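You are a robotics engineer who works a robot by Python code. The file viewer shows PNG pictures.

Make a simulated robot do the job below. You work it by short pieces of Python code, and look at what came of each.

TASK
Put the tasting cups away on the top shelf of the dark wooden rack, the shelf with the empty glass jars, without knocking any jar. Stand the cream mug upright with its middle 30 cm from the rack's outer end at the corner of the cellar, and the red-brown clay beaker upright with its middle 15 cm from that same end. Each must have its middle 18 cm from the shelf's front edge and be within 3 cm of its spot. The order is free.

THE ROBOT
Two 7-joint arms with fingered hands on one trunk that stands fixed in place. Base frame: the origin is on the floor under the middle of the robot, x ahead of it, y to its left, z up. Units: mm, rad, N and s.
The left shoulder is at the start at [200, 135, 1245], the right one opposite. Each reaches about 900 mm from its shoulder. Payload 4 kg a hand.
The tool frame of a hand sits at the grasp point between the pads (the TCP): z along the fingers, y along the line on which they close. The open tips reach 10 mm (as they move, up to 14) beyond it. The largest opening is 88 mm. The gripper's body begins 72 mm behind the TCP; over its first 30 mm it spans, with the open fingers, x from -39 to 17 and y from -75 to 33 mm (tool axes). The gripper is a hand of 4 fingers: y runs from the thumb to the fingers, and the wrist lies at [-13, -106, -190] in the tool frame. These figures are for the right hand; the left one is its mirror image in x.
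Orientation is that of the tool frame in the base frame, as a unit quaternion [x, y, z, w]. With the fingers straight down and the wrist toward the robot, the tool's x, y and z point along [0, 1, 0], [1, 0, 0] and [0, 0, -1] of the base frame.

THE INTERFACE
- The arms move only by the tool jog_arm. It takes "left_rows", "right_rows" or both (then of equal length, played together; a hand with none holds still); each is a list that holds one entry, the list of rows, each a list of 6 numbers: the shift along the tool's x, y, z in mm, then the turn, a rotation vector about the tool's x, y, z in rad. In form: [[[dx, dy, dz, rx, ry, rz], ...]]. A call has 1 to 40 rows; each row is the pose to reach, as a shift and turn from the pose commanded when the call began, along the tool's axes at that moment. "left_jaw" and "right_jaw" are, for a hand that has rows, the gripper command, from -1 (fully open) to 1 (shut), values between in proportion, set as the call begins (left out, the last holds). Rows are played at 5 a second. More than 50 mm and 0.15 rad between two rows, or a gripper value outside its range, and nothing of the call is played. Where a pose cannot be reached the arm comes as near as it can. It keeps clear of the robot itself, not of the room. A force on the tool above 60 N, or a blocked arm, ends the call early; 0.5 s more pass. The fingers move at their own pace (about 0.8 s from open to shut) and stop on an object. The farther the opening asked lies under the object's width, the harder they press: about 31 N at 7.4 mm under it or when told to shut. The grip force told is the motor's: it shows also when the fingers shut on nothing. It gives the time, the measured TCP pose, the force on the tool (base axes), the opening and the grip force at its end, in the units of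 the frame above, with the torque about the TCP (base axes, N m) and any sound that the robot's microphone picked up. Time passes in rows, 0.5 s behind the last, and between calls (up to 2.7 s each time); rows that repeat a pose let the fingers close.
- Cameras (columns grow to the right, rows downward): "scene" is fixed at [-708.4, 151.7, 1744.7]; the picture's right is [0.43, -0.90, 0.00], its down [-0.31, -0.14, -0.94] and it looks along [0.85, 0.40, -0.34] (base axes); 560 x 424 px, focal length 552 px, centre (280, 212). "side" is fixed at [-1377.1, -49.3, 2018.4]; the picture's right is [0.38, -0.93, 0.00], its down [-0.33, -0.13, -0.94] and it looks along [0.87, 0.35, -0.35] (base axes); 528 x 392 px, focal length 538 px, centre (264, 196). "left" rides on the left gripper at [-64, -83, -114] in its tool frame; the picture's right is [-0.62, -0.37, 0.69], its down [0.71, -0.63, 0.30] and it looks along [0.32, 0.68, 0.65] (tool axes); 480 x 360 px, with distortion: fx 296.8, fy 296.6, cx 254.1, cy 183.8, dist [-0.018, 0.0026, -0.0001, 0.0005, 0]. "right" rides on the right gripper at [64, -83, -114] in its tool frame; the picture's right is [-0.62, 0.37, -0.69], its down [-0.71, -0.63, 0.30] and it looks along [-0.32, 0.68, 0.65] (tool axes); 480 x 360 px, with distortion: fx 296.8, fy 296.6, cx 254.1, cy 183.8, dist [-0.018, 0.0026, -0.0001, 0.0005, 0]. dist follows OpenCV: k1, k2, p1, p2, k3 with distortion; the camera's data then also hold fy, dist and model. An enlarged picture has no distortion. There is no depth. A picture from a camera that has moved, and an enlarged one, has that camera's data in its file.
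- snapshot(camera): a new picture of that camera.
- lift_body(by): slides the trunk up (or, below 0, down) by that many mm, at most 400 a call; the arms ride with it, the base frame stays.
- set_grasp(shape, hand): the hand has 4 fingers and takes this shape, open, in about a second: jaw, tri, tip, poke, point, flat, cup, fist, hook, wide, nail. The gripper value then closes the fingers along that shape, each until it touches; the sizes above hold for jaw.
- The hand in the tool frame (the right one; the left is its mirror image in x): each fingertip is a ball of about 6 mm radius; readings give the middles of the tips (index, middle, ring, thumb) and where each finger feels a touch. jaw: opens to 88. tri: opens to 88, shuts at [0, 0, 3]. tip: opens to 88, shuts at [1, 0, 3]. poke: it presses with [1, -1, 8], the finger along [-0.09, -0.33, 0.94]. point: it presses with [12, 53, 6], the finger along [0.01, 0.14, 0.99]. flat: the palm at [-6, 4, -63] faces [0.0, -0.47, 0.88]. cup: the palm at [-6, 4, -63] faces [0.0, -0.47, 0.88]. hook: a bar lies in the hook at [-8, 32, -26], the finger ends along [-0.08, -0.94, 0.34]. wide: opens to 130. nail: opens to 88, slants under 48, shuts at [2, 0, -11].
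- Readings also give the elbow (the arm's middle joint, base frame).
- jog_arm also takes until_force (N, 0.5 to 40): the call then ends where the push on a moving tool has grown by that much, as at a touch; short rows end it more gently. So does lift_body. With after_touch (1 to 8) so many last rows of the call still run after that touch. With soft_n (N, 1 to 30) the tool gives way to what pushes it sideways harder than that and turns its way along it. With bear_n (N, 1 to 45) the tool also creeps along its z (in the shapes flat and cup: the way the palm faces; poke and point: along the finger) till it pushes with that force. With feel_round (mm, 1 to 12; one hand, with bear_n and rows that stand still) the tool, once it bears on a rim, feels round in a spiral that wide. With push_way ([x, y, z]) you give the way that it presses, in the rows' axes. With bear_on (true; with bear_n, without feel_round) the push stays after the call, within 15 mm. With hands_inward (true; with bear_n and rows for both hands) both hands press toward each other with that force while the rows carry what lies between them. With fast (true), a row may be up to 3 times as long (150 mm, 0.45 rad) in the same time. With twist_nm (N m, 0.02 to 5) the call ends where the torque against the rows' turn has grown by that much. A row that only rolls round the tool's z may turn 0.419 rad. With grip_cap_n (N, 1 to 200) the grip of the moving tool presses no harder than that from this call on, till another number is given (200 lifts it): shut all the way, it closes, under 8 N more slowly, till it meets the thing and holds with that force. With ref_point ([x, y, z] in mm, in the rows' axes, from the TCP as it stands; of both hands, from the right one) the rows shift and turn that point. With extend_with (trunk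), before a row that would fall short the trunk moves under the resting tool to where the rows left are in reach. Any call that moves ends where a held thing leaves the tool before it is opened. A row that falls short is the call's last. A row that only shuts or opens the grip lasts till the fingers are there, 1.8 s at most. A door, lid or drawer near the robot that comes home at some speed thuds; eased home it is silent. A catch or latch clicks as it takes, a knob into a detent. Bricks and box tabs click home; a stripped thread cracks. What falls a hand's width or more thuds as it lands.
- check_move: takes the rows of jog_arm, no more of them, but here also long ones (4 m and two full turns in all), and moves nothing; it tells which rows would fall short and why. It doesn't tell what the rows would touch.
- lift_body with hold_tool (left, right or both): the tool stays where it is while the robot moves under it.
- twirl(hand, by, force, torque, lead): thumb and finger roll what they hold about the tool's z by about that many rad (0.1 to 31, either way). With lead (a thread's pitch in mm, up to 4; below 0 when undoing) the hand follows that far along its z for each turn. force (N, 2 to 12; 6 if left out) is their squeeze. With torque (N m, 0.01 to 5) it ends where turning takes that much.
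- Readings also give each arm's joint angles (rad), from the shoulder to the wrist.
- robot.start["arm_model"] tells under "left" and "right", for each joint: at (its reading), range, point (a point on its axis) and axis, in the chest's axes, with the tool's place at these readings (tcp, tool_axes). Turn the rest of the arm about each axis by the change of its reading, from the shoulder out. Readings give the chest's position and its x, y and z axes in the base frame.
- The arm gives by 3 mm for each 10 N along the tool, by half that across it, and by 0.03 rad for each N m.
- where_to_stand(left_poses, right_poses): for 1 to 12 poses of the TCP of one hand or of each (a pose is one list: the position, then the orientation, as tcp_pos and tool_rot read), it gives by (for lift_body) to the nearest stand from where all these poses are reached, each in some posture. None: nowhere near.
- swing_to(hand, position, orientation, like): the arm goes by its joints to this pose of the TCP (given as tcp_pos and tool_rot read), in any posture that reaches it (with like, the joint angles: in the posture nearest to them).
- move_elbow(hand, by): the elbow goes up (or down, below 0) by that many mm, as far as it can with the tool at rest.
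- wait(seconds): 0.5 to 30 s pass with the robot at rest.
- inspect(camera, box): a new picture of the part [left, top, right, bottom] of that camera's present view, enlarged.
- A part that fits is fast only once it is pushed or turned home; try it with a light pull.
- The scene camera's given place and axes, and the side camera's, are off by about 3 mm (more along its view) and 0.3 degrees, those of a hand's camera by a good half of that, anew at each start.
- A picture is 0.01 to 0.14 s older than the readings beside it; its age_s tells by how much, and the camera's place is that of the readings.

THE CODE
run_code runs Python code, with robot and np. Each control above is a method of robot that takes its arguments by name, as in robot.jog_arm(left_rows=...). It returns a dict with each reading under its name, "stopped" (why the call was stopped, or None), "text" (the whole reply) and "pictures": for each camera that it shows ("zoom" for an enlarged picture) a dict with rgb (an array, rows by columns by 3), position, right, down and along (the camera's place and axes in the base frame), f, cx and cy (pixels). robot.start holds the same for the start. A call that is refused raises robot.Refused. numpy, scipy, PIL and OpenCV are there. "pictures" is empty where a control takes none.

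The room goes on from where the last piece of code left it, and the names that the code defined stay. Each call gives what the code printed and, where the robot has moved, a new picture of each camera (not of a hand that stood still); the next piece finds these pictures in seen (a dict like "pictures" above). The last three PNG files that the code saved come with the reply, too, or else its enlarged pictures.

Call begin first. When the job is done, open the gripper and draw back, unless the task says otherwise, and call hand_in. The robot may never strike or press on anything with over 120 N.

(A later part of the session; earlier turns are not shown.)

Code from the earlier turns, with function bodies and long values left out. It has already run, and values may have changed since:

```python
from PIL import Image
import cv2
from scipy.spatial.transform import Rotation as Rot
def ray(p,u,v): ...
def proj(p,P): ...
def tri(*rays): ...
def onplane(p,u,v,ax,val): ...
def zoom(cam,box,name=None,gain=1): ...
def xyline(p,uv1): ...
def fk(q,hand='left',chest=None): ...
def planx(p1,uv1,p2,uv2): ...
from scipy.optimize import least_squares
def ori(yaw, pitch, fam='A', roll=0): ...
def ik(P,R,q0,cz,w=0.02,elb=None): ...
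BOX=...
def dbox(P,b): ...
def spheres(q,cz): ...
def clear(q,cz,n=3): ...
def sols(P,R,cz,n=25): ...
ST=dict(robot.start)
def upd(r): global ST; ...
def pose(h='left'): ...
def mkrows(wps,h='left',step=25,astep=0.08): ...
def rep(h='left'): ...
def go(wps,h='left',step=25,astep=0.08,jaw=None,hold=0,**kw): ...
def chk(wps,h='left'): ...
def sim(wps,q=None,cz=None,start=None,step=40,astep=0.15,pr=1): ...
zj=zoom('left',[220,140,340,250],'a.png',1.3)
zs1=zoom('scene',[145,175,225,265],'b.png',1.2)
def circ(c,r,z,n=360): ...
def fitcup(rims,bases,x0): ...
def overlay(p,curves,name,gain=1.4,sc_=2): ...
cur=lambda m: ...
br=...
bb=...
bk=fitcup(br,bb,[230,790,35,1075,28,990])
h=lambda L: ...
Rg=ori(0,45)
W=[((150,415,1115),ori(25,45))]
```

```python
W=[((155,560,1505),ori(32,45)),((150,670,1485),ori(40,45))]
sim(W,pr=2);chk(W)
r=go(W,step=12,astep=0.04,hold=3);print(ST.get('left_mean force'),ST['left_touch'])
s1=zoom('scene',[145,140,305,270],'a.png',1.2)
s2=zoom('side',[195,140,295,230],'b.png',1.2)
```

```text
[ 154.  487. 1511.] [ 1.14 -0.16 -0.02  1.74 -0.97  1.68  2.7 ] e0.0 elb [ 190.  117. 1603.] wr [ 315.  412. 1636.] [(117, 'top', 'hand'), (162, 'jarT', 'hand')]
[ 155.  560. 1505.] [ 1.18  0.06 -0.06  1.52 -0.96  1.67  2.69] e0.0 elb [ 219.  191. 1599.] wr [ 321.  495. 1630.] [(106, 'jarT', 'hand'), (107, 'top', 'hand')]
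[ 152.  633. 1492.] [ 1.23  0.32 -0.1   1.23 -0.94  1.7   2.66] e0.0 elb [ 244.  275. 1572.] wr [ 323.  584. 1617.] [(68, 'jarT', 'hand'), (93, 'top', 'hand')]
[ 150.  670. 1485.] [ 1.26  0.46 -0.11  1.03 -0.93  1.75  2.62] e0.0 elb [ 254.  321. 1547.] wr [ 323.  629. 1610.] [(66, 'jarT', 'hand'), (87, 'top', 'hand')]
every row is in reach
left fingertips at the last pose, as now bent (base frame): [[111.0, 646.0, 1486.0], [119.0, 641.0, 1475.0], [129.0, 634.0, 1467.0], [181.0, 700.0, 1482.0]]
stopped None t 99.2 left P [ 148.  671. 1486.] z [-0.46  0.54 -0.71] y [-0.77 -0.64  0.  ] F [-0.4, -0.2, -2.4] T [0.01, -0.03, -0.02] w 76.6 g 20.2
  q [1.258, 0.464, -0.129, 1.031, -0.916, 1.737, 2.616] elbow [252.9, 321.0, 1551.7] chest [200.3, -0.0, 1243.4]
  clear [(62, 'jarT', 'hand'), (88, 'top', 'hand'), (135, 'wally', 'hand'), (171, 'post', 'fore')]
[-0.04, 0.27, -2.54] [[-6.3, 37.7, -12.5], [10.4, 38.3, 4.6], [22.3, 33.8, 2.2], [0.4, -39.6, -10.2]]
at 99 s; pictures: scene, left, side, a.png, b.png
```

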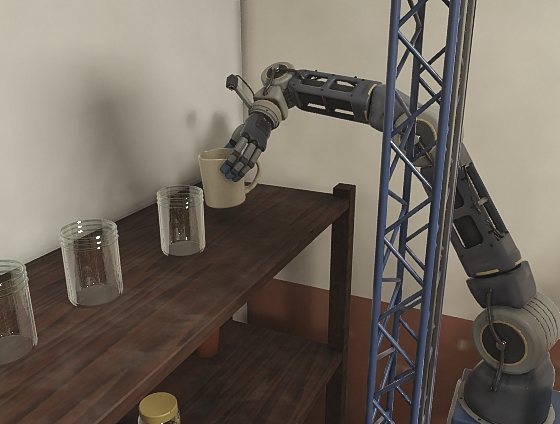

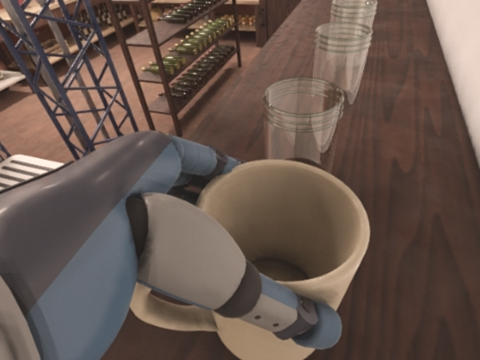

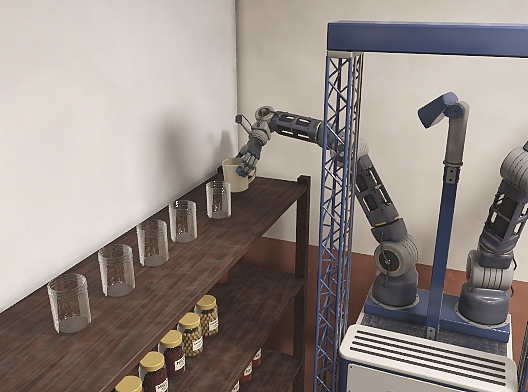

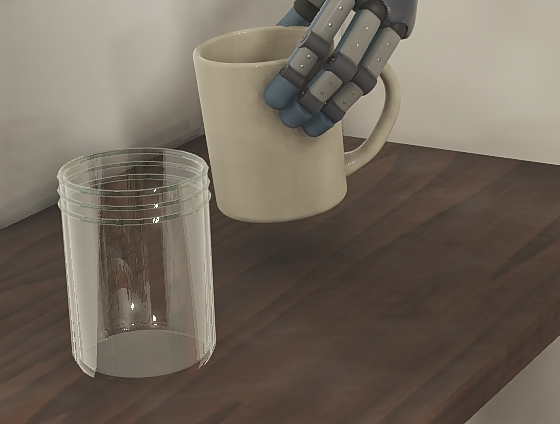

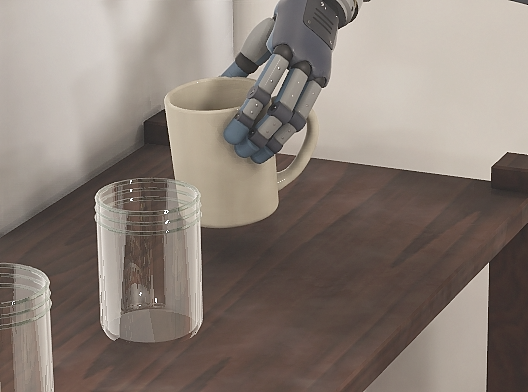

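```python
L6=seen['left']
j1=zoom('left',[245,65,365,185],'c.png',1.2)
def circ3(c,n,r,N=720):
    n=n/np.linalg.norm(n);u=np.cross(n,[1,0,0]);u/=np.linalg.norm(u);v=np.cross(n,u);a=np.linspace(0,2*np.pi,N)
    return c+r*(np.outer(np.cos(a),u)+np.outer(np.sin(a),v))
def cres(p,pts,C):
    uv=proj(p,C);dist=np.linalg.norm(C.mean(0)-p['position'])/p['f'];e=[]
    for q in pts:
        d=np.linalg.norm(uv[:-1]-q,axis=1);i=d.argmin();t=uv[i+1]-uv[i-1 if i else -2];t/=np.linalg.norm(t)
        e.append((t[0]*(q[1]-uv[i,1])-t[1]*(q[0]-uv[i,0]))*dist)
    return e
def fitpose(rims,bases,c0,rr,rb,H):
    # per-view 3D offset for the fixed cameras soaks up their mount error
    def curves(x):
        n=np.array([x[3],x[4],1.]);n/=np.linalg.norm(n)
        return circ3(x[:3],n,rr),circ3(x[:3]-H*n,n,rb)
    def f(x):
        A,B=curves(x);e=[]
        for obs,C in ((rims,A),(bases,B)):
            for k,p,pts in obs:e+=cres(p,np.array(pts,float),C+(0 if k==0 else x[2+3*k:5+3*k]))
        return np.r_[e,x[5:]*0.15]
    s=least_squares(f,np.r_[c0,0,0,np.zeros(6)],x_scale=np.r_[1,1,1,.01,.01,np.ones(6)]);print(s.x[:3],'tilt deg',np.degrees(s.x[3:5]),s.x[5:],'rms',np.sqrt(np.mean(s.fun**2)));return s.x,curves(s.x)
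x,cv=fitpose([(0,L6,[(200,198),(225,171),(270,159),(315,167),(350,190),(369,228),(360,262),(335,284)]),
 (1,s1,[(193,52),(205,40),(240,29),(280,26),(205,64),(240,70)]),(2,s2,[(164,98),(178,86),(215,77),(245,78),(178,110),(215,116)])],
 [(1,s1,[(220,210),(240,220),(275,223),(310,218),(338,205),(346,194)]),(2,s2,[(210,227),(240,227),(265,220),(278,206)])],[145,675,1512],39.9,37.2,92.4)
overlay(L6,cv,'a.png');overlay(s1,[c+x[5:8] for c in cv],'b.png')
```

```text
[ 149.18  677.76 1508.56] tilt deg [-4.79  2.31] [-8.12 -1.81 -7.18 -5.09 -2.72 -7.89] rms 0.6785498824193996
at 99 s; pictures: c.png, a.png, b.png
```

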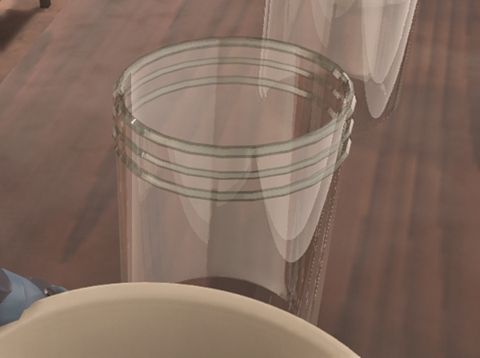

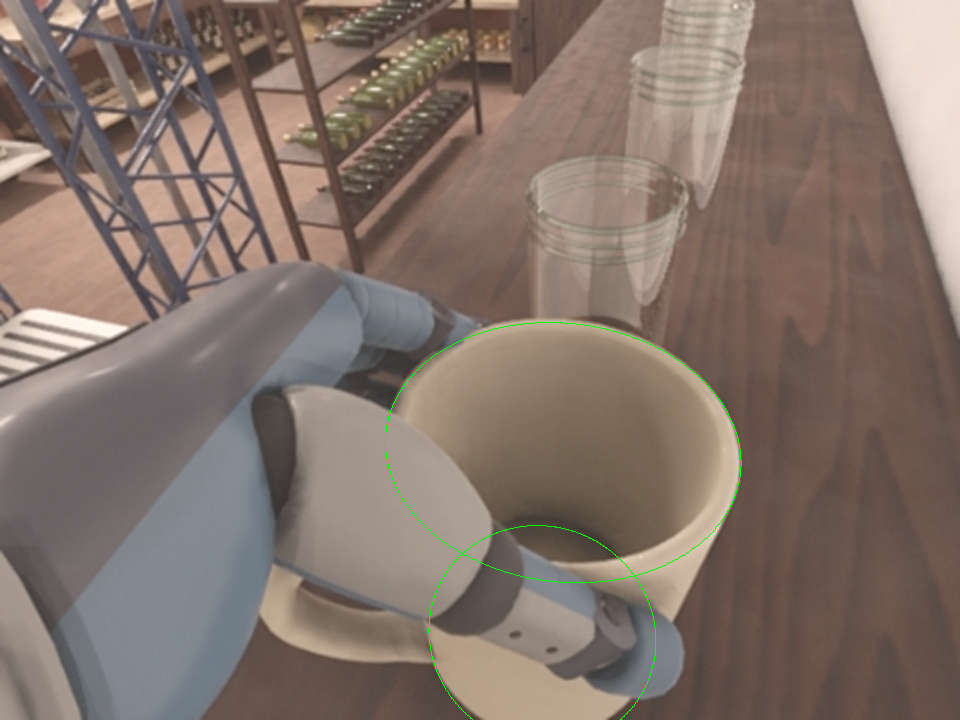

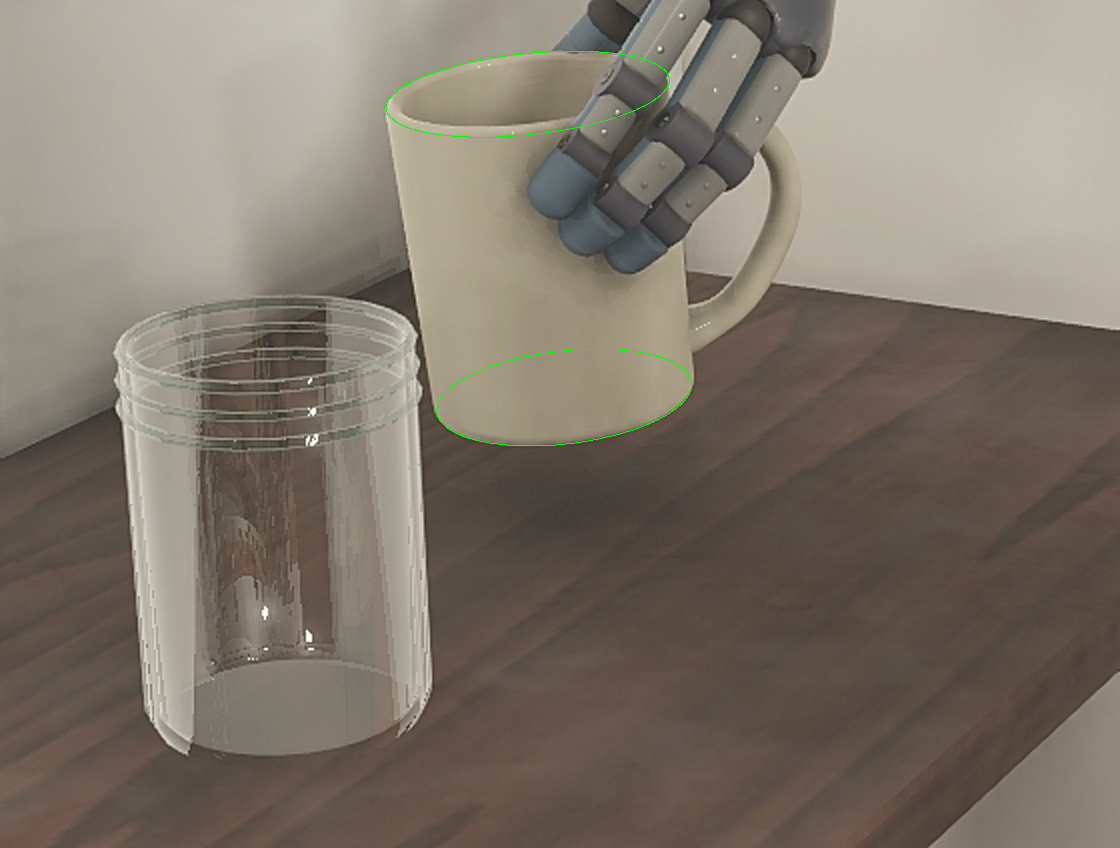

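```python
jar=fitcup([(j1,[(113,92),(135,63),(180,43),(230,38),(290,47),(335,68),(354,97)]),(zj,[(165,93),(190,79),(220,75),(265,85),(295,105),(306,130)]),(zs1,[(148,88),(180,62),(260,48),(330,55),(363,75)])],[(zs1,[(200,372),(270,379),(340,368)])],[-15,660,40,1478,36,1372])
n=np.array([x[3],x[4],1.]);n/=np.linalg.norm(n)
rv=np.cross(n,[0,0,1])*0.9
P,R=pose();Rp=Rot.from_rotvec(rv).as_matrix()@R
W=[((135,674,1470),Rp)]
sim(W);chk(W)
r=go(W,step=6,astep=0.03,hold=3,until_force=5);print(ST.get('left_mean force'),ST['left_touch'])
s1=zoom('scene',[145,140,305,270],'a.png',1.2)
s2=zoom('side',[195,140,295,230],'b.png',1.2)
```

```text
[ -18.57  655.44   37.2  1478.57   37.12 1383.  ] rms 1.072313199647434
[ 135.  674. 1470.] [ 1.24  0.44 -0.15  1.17 -0.98  1.66  2.72] e0.0 elb [ 254.  314. 1554.] wr [ 317.  628. 1580.] [(50, 'jarT', 'hand'), (73, 'top', 'hand')]
every row is in reach
left fingertips at the last pose, as now bent (base frame): [[98.0, 649.0, 1471.0], [106.0, 644.0, 1460.0], [115.0, 638.0, 1452.0], [167.0, 703.0, 1465.0]]
stopped None t 100.8 left P [ 135.3  673.8 1468.5] z [-0.51  0.56 -0.65] y [-0.76 -0.65  0.03] F [-0.5, 0.5, -3.0] T [0.03, 0.03, -0.05] w 76.6 g 19.6
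  q [1.243, 0.44, -0.155, 1.175, -0.976, 1.648, 2.73] elbow [255.0, 312.8, 1555.1] chest [200.3, -0.0, 1243.4]
  clear [(48, 'jarT', 'hand'), (71, 'top', 'hand'), (137, 'wally', 'hand'), (148, 'post', 'wrist')]
[-0.32, -0.29, -2.93] [[-6.9, 38.0, -13.5], [10.0, 37.9, 3.5], [22.3, 33.9, 2.2], [0.1, -39.5, -10.2]]
at 101 s; pictures: scene, left, side, a.png, b.png
```

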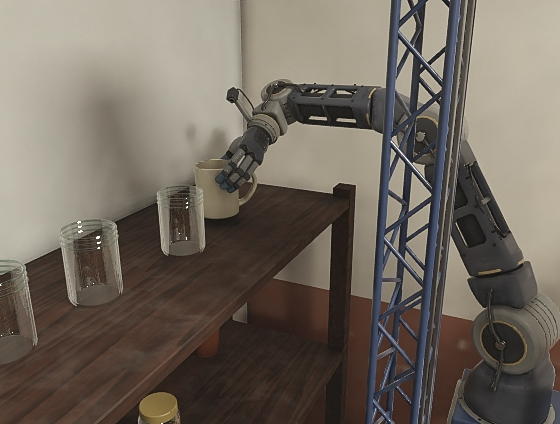

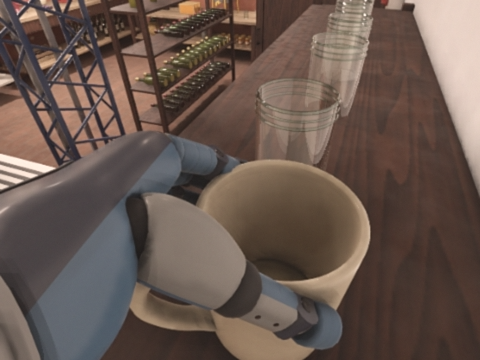

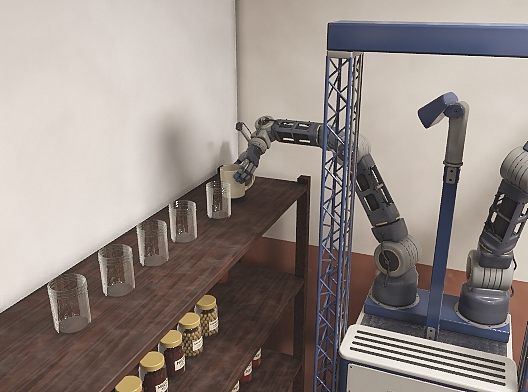

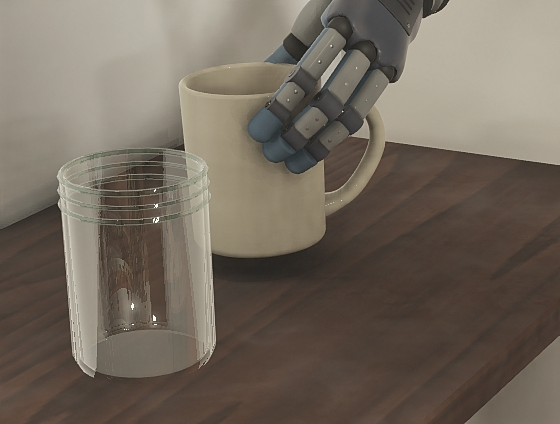

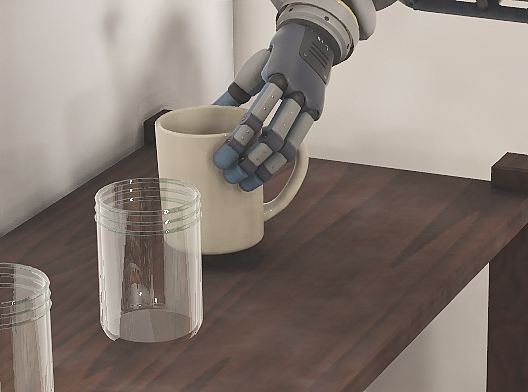

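```python
r=go([((100,674,1466),Rp)],step=5,hold=3,until_force=4);print(ST.get('left_mean force'))
P,R=pose()
r=go([((100,674,1440),Rp)],step=1.5,until_force=3.0);print(r['stopped'])
r=upd(robot.wait(seconds=1));rep();print(ST.get('left_mean force'),ST['left_touch'])
s1=zoom('scene',[145,140,305,270],'a.png',1.2)
s2=zoom('side',[195,140,295,230],'b.png',1.2)
```

```text
stopped None t 103.2 left P [  99.2  673.9 1464.7] z [-0.51  0.56 -0.65] y [-0.76 -0.65  0.03] F [0.4, 0.3, -3.1] T [0.05, 0.02, 0.0] w 76.6 g 19.9
  q [1.29, 0.417, -0.182, 1.218, -0.972, 1.573, 2.709] elbow [243.8, 308.3, 1558.7] chest [200.3, -0.0, 1243.4]
  clear [(13, 'jarT', 'hand'), (69, 'top', 'hand'), (137, 'wally', 'hand'), (156, 'post', 'wrist')]
[-0.12, 0.08, -2.75]
stopped stopped in row 10 (left hand): the force on the tool changed by as much as was asked; the commanded pose now lies on the row's line, as far along as the tool got t 105.8 left P [  99.8  671.8 1454.8] z [-0.51  0.57 -0.65] y [-0.77 -0.64  0.04] F [-0.3, -0.7, -0.9] T [0.03, -0.02, -0.04] w 76.6 g 20.2
  q [1.285, 0.41, -0.185, 1.267, -0.977, 1.548, 2.735] elbow [243.8, 309.6, 1561.1] chest [200.3, -0.1, 1243.4]
  clear [(13, 'jarT', 'hand'), (58, 'top', 'hand'), (138, 'wally', 'hand'), (146, 'post', 'wrist')]
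stopped in row 10 (left hand): the force on the tool changed by as much as was asked; the commanded pose now lies on the row's line, as far along as the tool got
stopped None t 106.8 left P [  99.8  672.  1455. ] z [-0.51  0.57 -0.65] y [-0.77 -0.64  0.04] F [0.0, 1.2, -0.7] T [0.05, -0.09, 0.01] w 76.7 g 19.5
  q [1.285, 0.41, -0.185, 1.267, -0.977, 1.546, 2.735] elbow [241.6, 306.6, 1562.1] chest [200.3, -0.1, 1243.4]
  clear [(13, 'jarT', 'hand'), (58, 'top', 'hand'), (138, 'wally', 'hand'), (146, 'post', 'wrist')]
[-0.17, 0.01, -0.61] [[-7.2, 37.6, -12.9], [8.6, 38.3, 4.0], [22.4, 33.8, 1.4], [-0.5, -39.0, -9.7]]
at 107 s; pictures: scene, left, side, a.png, b.png
```

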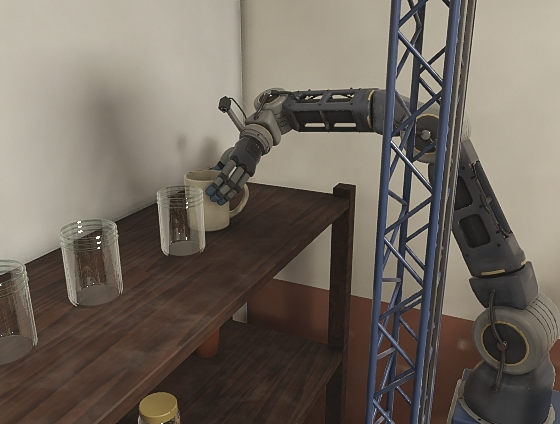

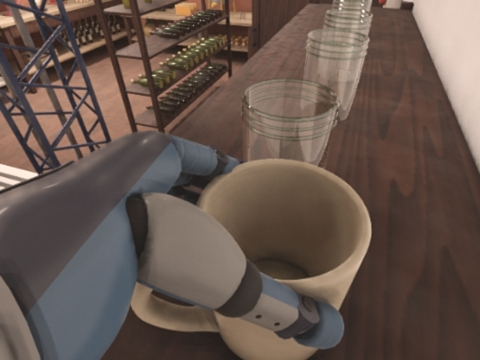

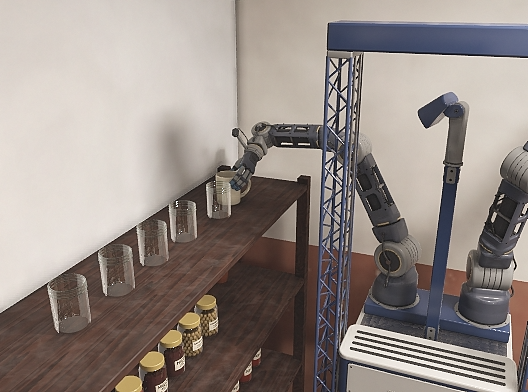

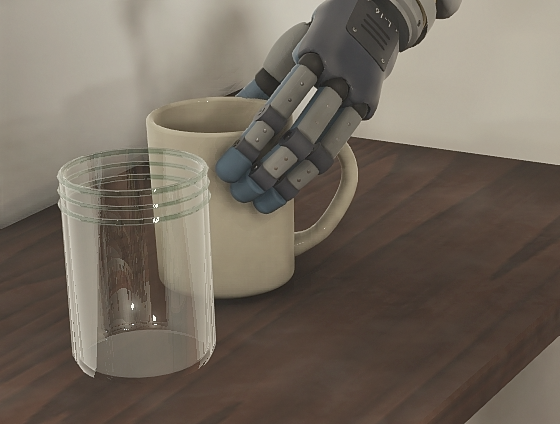

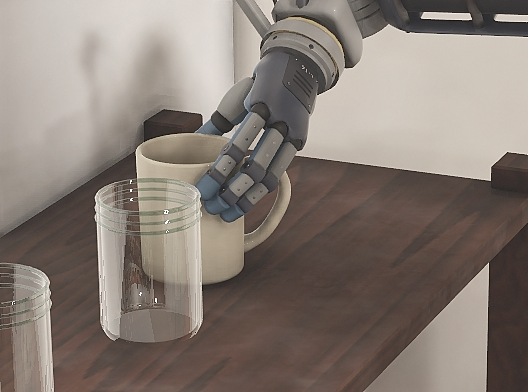

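```python
P,R=pose()
r=go([(P+[0,0,-0.7],R)],hold=2);print(ST.get('left_mean force'))
r=upd(robot.jog_arm(left_rows=[[[0]*6]*5],left_jaw=-0.65));rep();print(ST['left_fingertips'],ST.get('left_touch'))
P,R=pose()
W=[(P-30*R[:,2]+[0,0,10],R),(P-70*R[:,2]+[0,0,40],R)]
chk(W)
r=go(W,step=6,hold=2,until_force=4)
s1=zoom('scene',[145,140,305,270],'a.png',1.2)
s2=zoom('side',[195,140,295,230],'b.png',1.2)
```

```text
stopped None t 107.4 left P [  99.8  672.  1455.1] z [-0.5   0.57 -0.65] y [-0.77 -0.64  0.04] F [-0.7, 0.3, -0.9] T [0.09, -0.05, -0.01] w 76.7 g 19.7
  q [1.285, 0.41, -0.185, 1.265, -0.976, 1.546, 2.735] elbow [241.6, 306.6, 1562.1] chest [200.3, -0.1, 1243.4]
  clear [(13, 'jarT', 'hand'), (58, 'top', 'hand'), (138, 'wally', 'hand'), (146, 'post', 'wrist')]
[0.27, 0.14, -0.11]
stopped None t 109.6 left P [  99.7  674.2 1454.7] z [-0.51  0.57 -0.65] y [-0.77 -0.64  0.04] F [-0.5, 0.2, 0.0] T [-0.02, -0.01, -0.02] w 108.5 g 0.0
  q [1.285, 0.414, -0.187, 1.264, -0.977, 1.548, 2.733] elbow [243.6, 309.2, 1561.9] chest [200.3, -0.1, 1243.4]
  clear [(12, 'jarT', 'hand'), (57, 'top', 'hand'), (137, 'wally', 'hand'), (145, 'post', 'wrist')]
[[-5.2, 58.4, -3.2], [9.5, 59.2, -2.5], [23.2, 59.7, -5.5], [-0.4, -59.7, -3.7]] [[-7.0, 38.2, -12.7], [8.8, 38.2, 3.9], [21.7, 34.4, 2.0], [-0.7, -38.7, -10.0]]
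every row is in reach
left fingertips at the last pose, as now bent (base frame): [[90.0, 597.0, 1549.0], [94.0, 591.0, 1538.0], [101.0, 581.0, 1529.0], [183.0, 670.0, 1541.0]]
stopped None t 114.2 left P [ 134.5  635.3 1540.1] z [-0.51  0.57 -0.65] y [-0.77 -0.64  0.04] F [-0.4, -0.3, -0.2] T [0.0, 0.01, 0.01] w 108.5 g 0.0
  q [1.192, 0.349, -0.199, 1.091, -0.998, 1.745, 2.573] elbow [250.7, 284.6, 1569.0] chest [200.3, -0.1, 1243.4]
  clear [(70, 'jarT', 'hand'), (144, 'top', 'hand'), (176, 'wally', 'hand'), (178, 'wallx', 'wrist')]
at 114 s; pictures: scene, left, side, a.png, b.png
```

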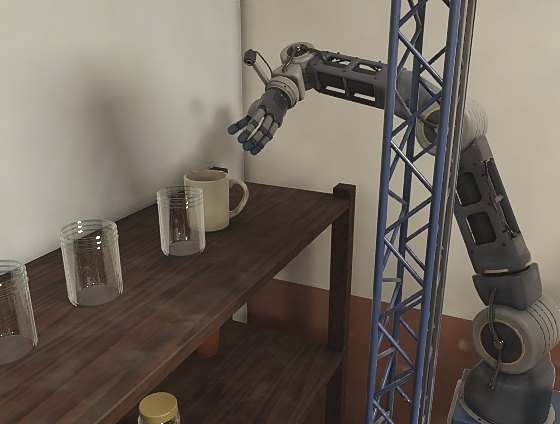

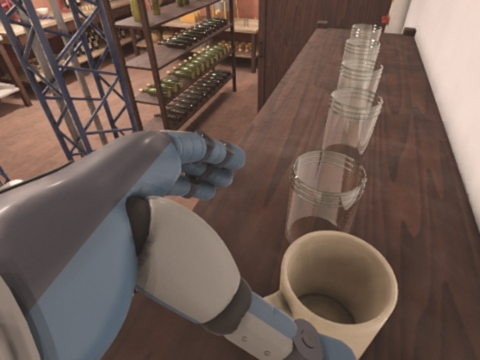

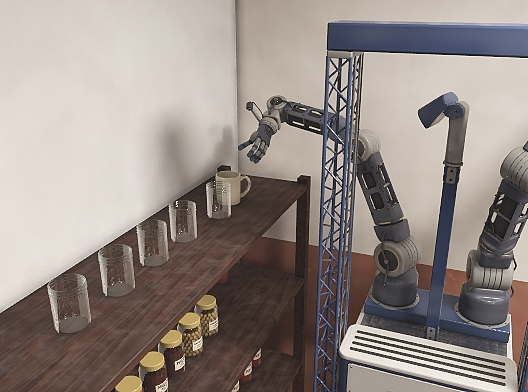

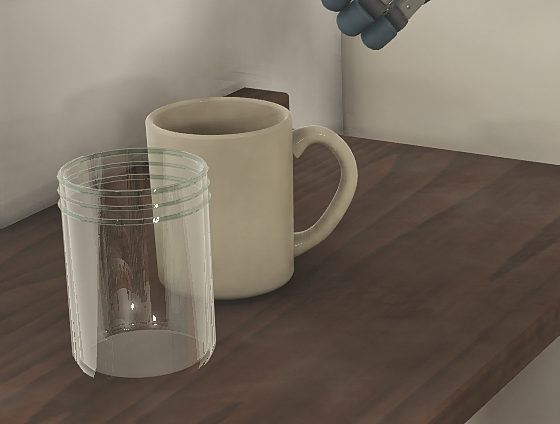

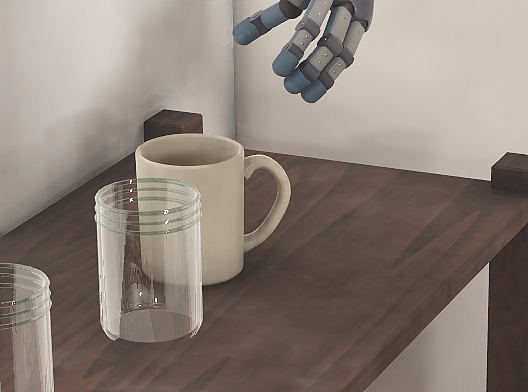

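```python
M1=seen['left'];sm1,sm2=s1,s2
W=[((170,560,1540),ori(10,40))]
chk(W);r=go(W,step=15,astep=0.06,hold=3)
M2=robot.snapshot(camera='left')['pictures']['left'];Image.fromarray(cv2.resize(M2['rgb'],None,fx=2,fy=2,interpolation=cv2.INTER_CUBIC)).save('a.png')
W=[((175,425,1530),ori(10,40))]
sim(W);chk(W);r=go(W,step=15,astep=0.06,hold=2)
```

```text
every row is in reach
left fingertips at the last pose, as now bent (base frame): [[112.0, 549.0, 1547.0], [114.0, 541.0, 1535.0], [115.0, 530.0, 1526.0], [230.0, 566.0, 1544.0]]
stopped None t 116.7 left P [ 171.6  557.8 1541.2] z [-0.13  0.76 -0.64] y [-0.98 -0.18 -0.01] F [-0.8, 0.2, 1.0] T [-0.04, -0.01, 0.02] w 108.5 g 0.1
  q [1.091, -0.136, -0.127, 1.676, -1.026, 1.36, 2.513] elbow [189.9, 127.2, 1604.7] chest [200.2, -0.4, 1243.4]
  clear [(108, 'jarT', 'hand'), (141, 'top', 'hand'), (166, 'mast', 'upper'), (166, 'truss', 'elbow')]
[ 172.  525. 1538.] [ 1.08 -0.22 -0.08  1.76 -1.04  1.41  2.55] e0.0 elb [ 176.  100. 1604.] wr [ 303.  392. 1651.] [(132, 'jarT', 'hand'), (139, 'top', 'hand')]
[ 173.  491. 1536.] [ 1.07 -0.3  -0.05  1.83 -1.04  1.45  2.56] e0.0 elb [ 163.   74. 1599.] wr [ 304.  359. 1648.] [(138, 'top', 'hand'), (156, 'mast', 'upper')]
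[ 174.  458. 1533.] [ 1.06 -0.38 -0.    1.9  -1.03  1.5   2.58] e0.0 elb [ 150.   49. 1592.] wr [ 305.  325. 1645.] [(142, 'top', 'hand'), (152, 'mast', 'upper')]
[ 175.  425. 1530.] [ 1.05 -0.46  0.04  1.96 -1.01  1.56  2.59] e0.0 elb [ 137.   25. 1584.] wr [ 306.  292. 1642.] [(148, 'mast', 'upper'), (153, 'top', 'hand')]
every row is in reach
left fingertips at the last pose, as now bent (base frame): [[115.0, 416.0, 1537.0], [116.0, 409.0, 1525.0], [117.0, 397.0, 1516.0], [233.0, 433.0, 1533.0]]
stopped None t 119.1 left P [ 173.5  426.1 1528.5] z [-0.13  0.75 -0.65] y [-0.99 -0.17  0.01] F [-1.0, 0.7, 0.1] T [0.04, -0.03, 0.02] w 108.5 g 0.0
  q [1.157, -0.464, 0.091, 1.96, -0.983, 1.504, 2.543] elbow [150.6, 14.9, 1585.7] chest [200.8, -0.3, 1244.0]
  clear [(149, 'mast', 'upper'), (154, 'top', 'hand'), (158, 'truss', 'hand'), (190, 'wallx', 'wrist')]
at 119 s; pictures: scene, left, side, a.png
```

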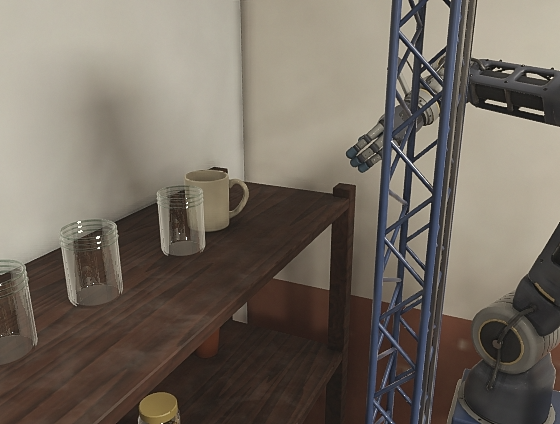

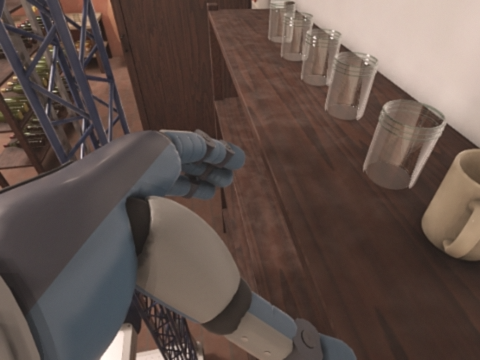

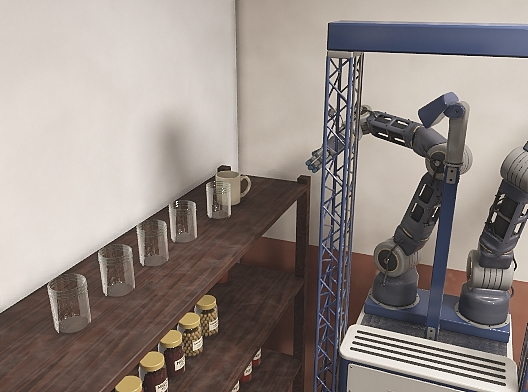

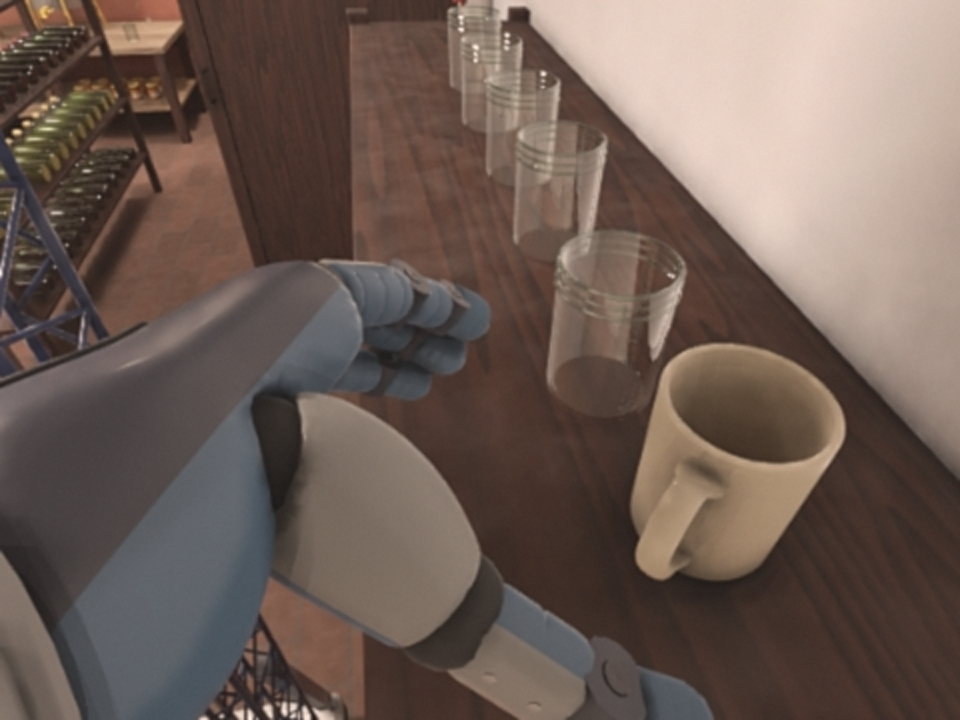

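```python
mp=fitcup([(M2,h([(660,385),(680,354),(730,343),(790,360),(830,392),(845,428),(828,462)])),(M1,[(281,268),(295,241),(325,230),(362,241),(390,266),(397,292)])],
 [(M2,h([(632,510),(700,579),(730,580),(760,566)]))],[100,676,40,1478,37,1386])
print('front edge',onplane(M2,364/2,680/2,2,1378),onplane(M2,353/2,200/2,2,1378))
r=upd(robot.lift_body(by=-400));r=upd(robot.wait(seconds=0.5));rep()
del BOX['beaker']
Rb_=ori(-20,42)
W=[((180,520,1120),ori(-5,42)),((215,620,1110),Rb_),((225,700,1105),Rb_),((229,788,1068),Rb_)]
sim(W,pr=2);chk(W)
```

```text
[ 100.79  676.82   40.11 1478.16   37.71 1386.95] rms 0.3230686657919957
front edge [ 148.8   492.67 1378.  ] [-326.47  492.73 1378.  ]
stopped None t 125.1 left P [ 172.9  425.9 1130.7] z [-0.13  0.75 -0.65] y [-0.99 -0.17  0.01] F [-0.1, -0.8, 0.6] T [0.0, -0.01, 0.0] w 108.5 g 0.0
  q [1.169, -0.464, 0.096, 1.958, -0.979, 1.501, 2.538] elbow [154.0, 15.1, 1181.1] chest [201.1, 0.4, 844.8]
  clear [(65, 'mast', 'elbow'), (110, 'top', 'hand'), (115, 'post', 'hand'), (140, 's2', 'hand')]
[ 178.  489. 1124.] [ 1.14 -0.38 -0.02  1.92 -0.99  1.27  2.43] e0.0 elb [ 156.   46. 1194.] wr [ 284.  338. 1239.] [(70, 'mast', 'elbow'), (86, 'post', 'hand')]
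[ 180.  520. 1120.] [ 1.12 -0.33 -0.09  1.89 -0.97  1.15  2.35] e0.0 elb [ 160.   63. 1198.] wr [ 273.  362. 1238.] [(77, 'mast', 'elbow'), (79, 'post', 'hand')]
[ 203.  587. 1113.] [ 1.1  -0.2  -0.18  1.8  -0.91  0.93  2.22] e0.0 elb [ 177.  107. 1206.] wr [ 267.  415. 1231.] [(63, 'post', 'hand'), (80, 'top', 'hand')]
[ 215.  620. 1110.] [ 1.1  -0.12 -0.23  1.74 -0.85  0.82  2.12] e0.0 elb [ 188.  131. 1207.] wr [ 263.  443. 1228.] [(55, 'post', 'wrist'), (70, 'top', 'wrist')]
[ 222.  673. 1107.] [ 1.13  0.03 -0.25  1.59 -0.78  0.78  2.06] e0.0 elb [ 210.  181. 1204.] wr [ 270.  497. 1224.] [(32, 'post', 'wrist'), (64, 'top', 'wrist')]
[ 225.  700. 1105.] [ 1.15  0.11 -0.26  1.51 -0.74  0.77  2.03] e0.0 elb [ 220.  207. 1200.] wr [ 273.  523. 1223.] [(28, 'post', 'wrist'), (66, 'top', 'wrist')]
[ 228.  759. 1080.] [ 1.21  0.28 -0.25  1.37 -0.67  0.72  2.  ] e0.0 elb [ 237.  263. 1182.] wr [ 276.  582. 1198.] [(38, 'post', 'wrist'), (64, 's2', 'hand')]
[ 229.  788. 1068.] [ 1.24  0.37 -0.24  1.28 -0.64  0.71  1.98] e0.0 elb [ 243.  292. 1169.] wr [ 277.  611. 1186.] [(41, 'wally', 'hand'), (45, 'post', 'fore')]
every row is in reach
left fingertips at the last pose, as now bent (base frame): [[175.0, 808.0, 1074.0], [172.0, 801.0, 1062.0], [167.0, 790.0, 1054.0], [285.0, 764.0, 1071.0]]
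at 125 s; pictures: scene, right, left, side
```

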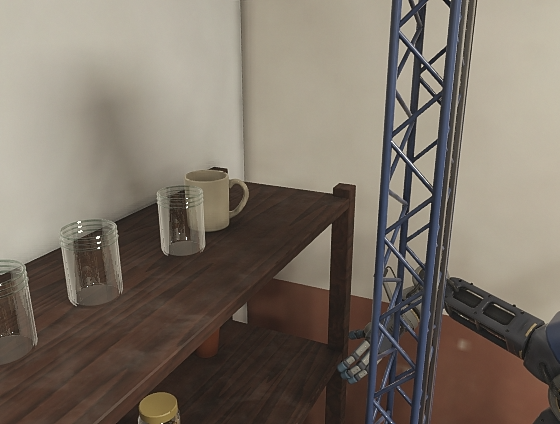

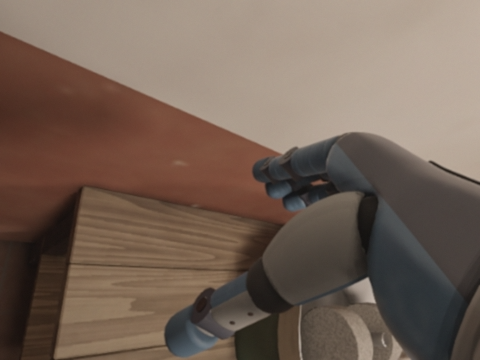

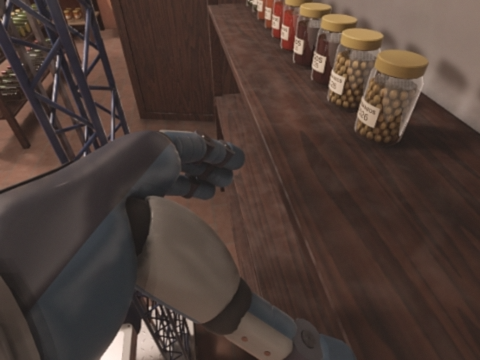

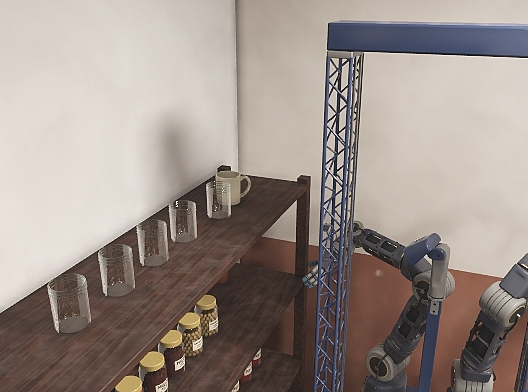

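```python
Rb_=ori(-30,42)
W=[((165,520,1120),ori(-5,42)),((165,620,1110),ori(-22,42)),((180,700,1105),Rb_)]
sim(W+[((229,788,1068),Rb_)],pr=2);chk(W)
r=go(W,step=14,astep=0.05,hold=3,jaw=-0.7)
b1=robot.snapshot(camera='left')['pictures']['left']
overlay(b1,cur(bk),'a.png')
```

```text
[ 168.  489. 1124.] [ 1.14 -0.39 -0.05  1.93 -0.99  1.25  2.41] e0.0 elb [ 154.   43. 1193.] wr [ 274.  338. 1239.] [(67, 'mast', 'elbow'), (87, 'top', 'hand')]
[ 165.  520. 1120.] [ 1.12 -0.34 -0.13  1.9  -0.97  1.13  2.32] e0.0 elb [ 157.   59. 1197.] wr [ 258.  362. 1238.] [(72, 'mast', 'elbow'), (81, 'top', 'hand')]
[ 165.  587. 1113.] [ 1.09 -0.23 -0.3   1.82 -0.88  0.84  2.11] e0.0 elb [ 167.   98. 1204.] wr [ 225.  413. 1231.] [(80, 'top', 'hand'), (92, 'mast', 'elbow')]
[ 165.  620. 1110.] [ 1.08 -0.15 -0.39  1.76 -0.76  0.7   1.93] e0.0 elb [ 176.  122. 1207.] wr [ 207.  442. 1228.] [(73, 'top', 'wrist'), (93, 's2', 'hand')]
[ 175.  673. 1107.] [ 1.1  -0.   -0.46  1.63 -0.5   0.59  1.68] e0.0 elb [ 198.  171. 1206.] wr [ 200.  492. 1224.] [(68, 'top', 'wrist'), (90, 's2', 'hand')]
[ 180.  700. 1105.] [ 1.16  0.08 -0.45  1.55 -0.34  0.56  1.52] e0.0 elb [ 208.  197. 1202.] wr [ 197.  518. 1223.] [(72, 'top', 'wrist'), (88, 's2', 'hand')]
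[ 213.  759. 1080.] [ 1.16  0.26 -0.44  1.41 -0.3   0.54  1.56] e0.0 elb [ 233.  255. 1185.] wr [ 230.  576. 1198.] [(62, 'wally', 'hand'), (64, 's2', 'hand')]
[ 229.  788. 1068.] [ 1.17  0.35 -0.43  1.32 -0.28  0.55  1.58] e0.0 elb [ 245.  284. 1172.] wr [ 246.  606. 1186.] [(32, 'wally', 'hand'), (51, 's2', 'hand')]
every row is in reach
left fingertips at the last pose, as now bent (base frame): [[130.0, 730.0, 1111.0], [126.0, 723.0, 1099.0], [119.0, 713.0, 1091.0], [231.0, 667.0, 1108.0]]
stopped None t 129.9 left P [ 180.   699.5 1104. ] z [ 0.37  0.65 -0.67] y [-0.86  0.5   0.  ] F [-0.1, 0.0, -0.7] T [0.04, 0.02, -0.01] w 109.8 g 0.0
  q [1.075, 0.079, -0.546, 1.553, -0.311, 0.552, 1.496] elbow [210.8, 198.0, 1200.4] chest [201.1, 0.6, 844.8]
  clear [(72, 'top', 'wrist'), (89, 's2', 'hand'), (102, 'post', 'wrist'), (120, 'wally', 'hand')]
at 130 s; pictures: scene, left, side, a.png
```

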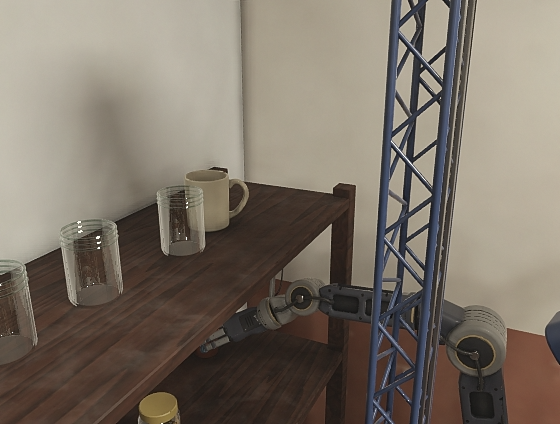

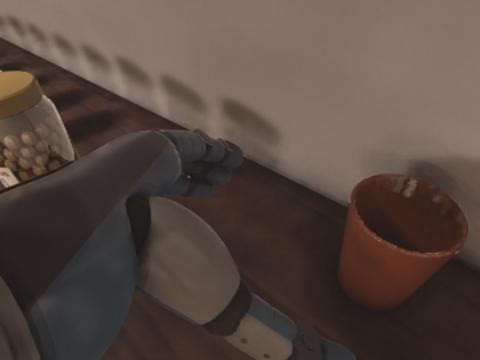

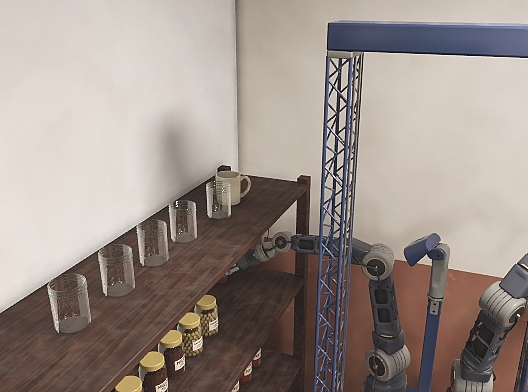

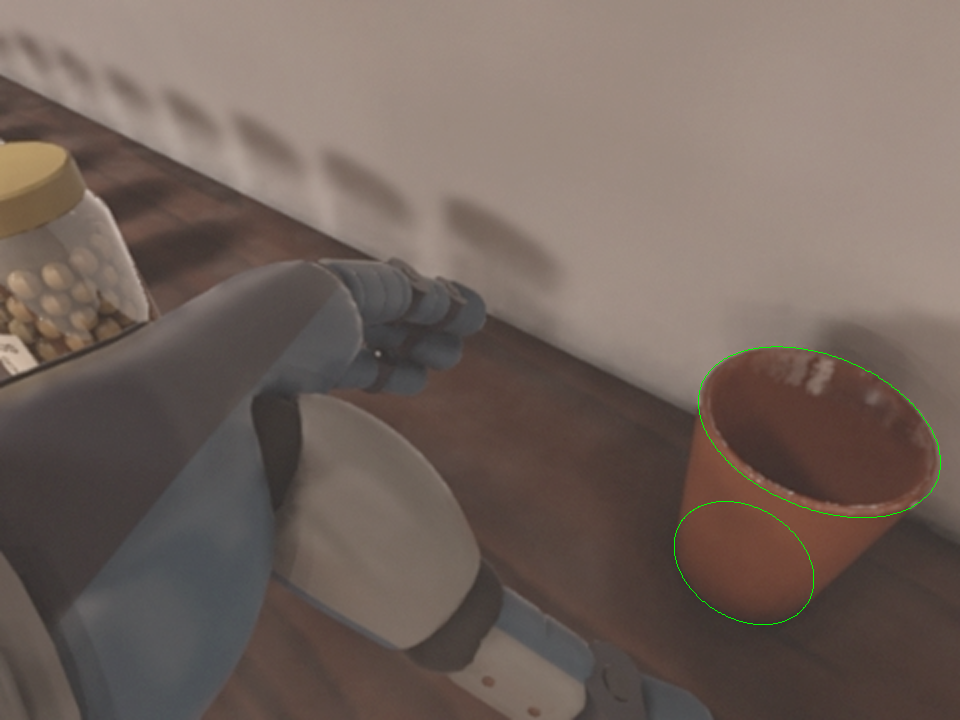

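```python
br2=br+[(b1,h([(699,400),(712,367),(745,350),(790,348),(850,365),(905,402),(937,450),(928,492),(885,515)]))]
bb2=bb+[(b1,h([(676,555),(690,588),(725,614),(765,622),(800,608)]))]
bk=fitcup(br2,bb2,bk)
hd=np.array([np.sin(np.radians(30)),np.cos(np.radians(30)),0])
C=np.array([bk[0],bk[1],0])
W=[(C-30*hd+[0,0,1090],Rb_)]
chk(W);r=go(W,step=8,hold=3,until_force=4)
b2=robot.snapshot(camera='left')['pictures']['left']
overlay(b2,cur(bk),'a.png')
```

```text
[ 230.79  780.82   35.59 1090.81   27.55 1006.46] rms 0.4215497644215955
every row is in reach
left fingertips at the last pose, as now bent (base frame): [[163.0, 785.0, 1097.0], [159.0, 778.0, 1085.0], [153.0, 768.0, 1076.0], [267.0, 722.0, 1094.0]]
stopped None t 133.4 left P [ 216.4  754.  1089.6] z [ 0.38  0.64 -0.67] y [-0.86  0.5  -0.01] F [0.0, -0.3, -0.5] T [-0.01, -0.03, 0.04] w 109.8 g 0.2
  q [1.091, 0.257, -0.529, 1.386, -0.223, 0.574, 1.501] elbow [239.3, 252.3, 1184.0] chest [201.1, 0.7, 844.8]
  clear [(66, 'wally', 'hand'), (73, 'post', 'wrist'), (74, 's2', 'hand'), (85, 'top', 'wrist')]
at 133 s; pictures: scene, left, side, a.png
```

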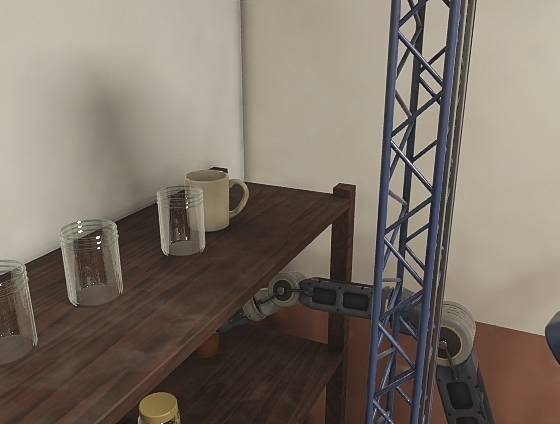

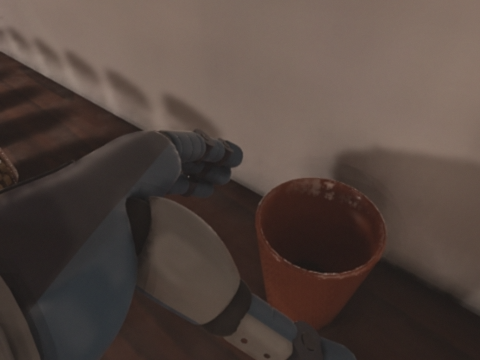

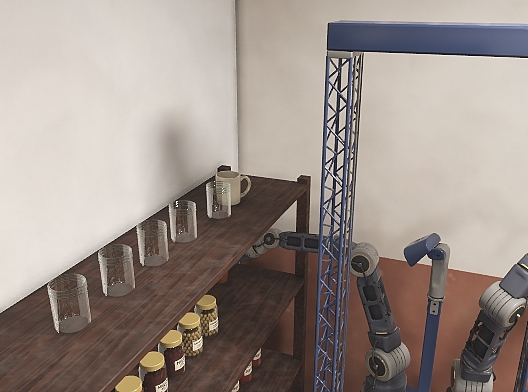

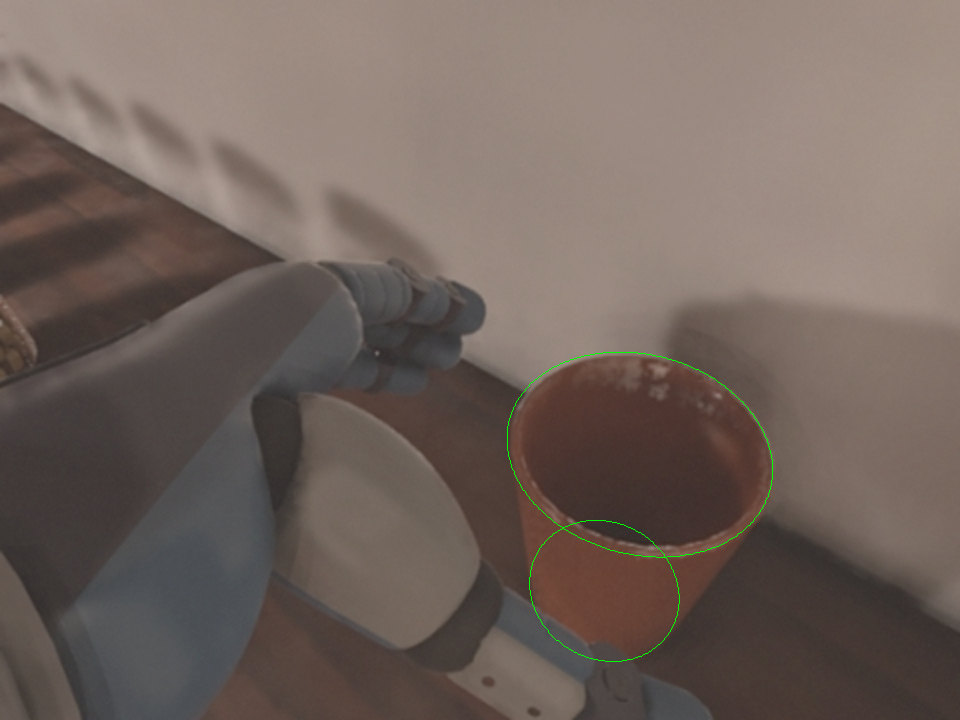

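```python
Rb_=ori(-30,32)
W=[(C-22*hd+[0,0,1075],Rb_),(C+6*hd+[0,0,1066],Rb_)]
sim(W);chk(W);r=go(W,step=6,astep=0.04,hold=3,until_force=4)
b3=robot.snapshot(camera='left')['pictures']['left']
overlay(b3,cur(bk),'a.png')
```

```text
[ 218.  758. 1082.] [ 1.04  0.24 -0.57  1.48 -0.26  0.43  1.6 ] e0.0 elb [ 240.  246. 1188.] wr [ 230.  567. 1187.] [(62, 'wally', 'hand'), (65, 's2', 'hand')]
[ 220.  762. 1075.] [ 0.98  0.24 -0.65  1.56 -0.3   0.28  1.7 ] e0.0 elb [ 244.  243. 1188.] wr [ 228.  564. 1165.] [(57, 's2', 'hand'), (57, 'wally', 'hand')]
[ 234.  786. 1066.] [ 1.01  0.32 -0.61  1.49 -0.27  0.29  1.71] e0.0 elb [ 256.  267. 1178.] wr [ 242.  588. 1156.] [(33, 'wally', 'hand'), (48, 's2', 'hand')]
every row is in reach
left fingertips at the last pose, as now bent (base frame): [[180.0, 816.0, 1074.0], [177.0, 811.0, 1061.0], [171.0, 803.0, 1050.0], [285.0, 754.0, 1070.0]]
stopped None t 136.3 left P [ 233.6  786.6 1067.4] z [ 0.42  0.74 -0.53] y [-0.87  0.5  -0.  ] F [-0.3, -0.1, -0.4] T [0.01, -0.01, 0.0] w 109.8 g 0.0
  q [1.033, 0.321, -0.597, 1.478, -0.255, 0.293, 1.693] elbow [254.7, 269.3, 1177.3] chest [201.2, 0.7, 844.8]
  clear [(32, 'wally', 'hand'), (51, 's2', 'hand'), (68, 'post', 'fore'), (123, 'top', 'fore')]
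at 136 s; pictures: scene, left, side, a.png
```

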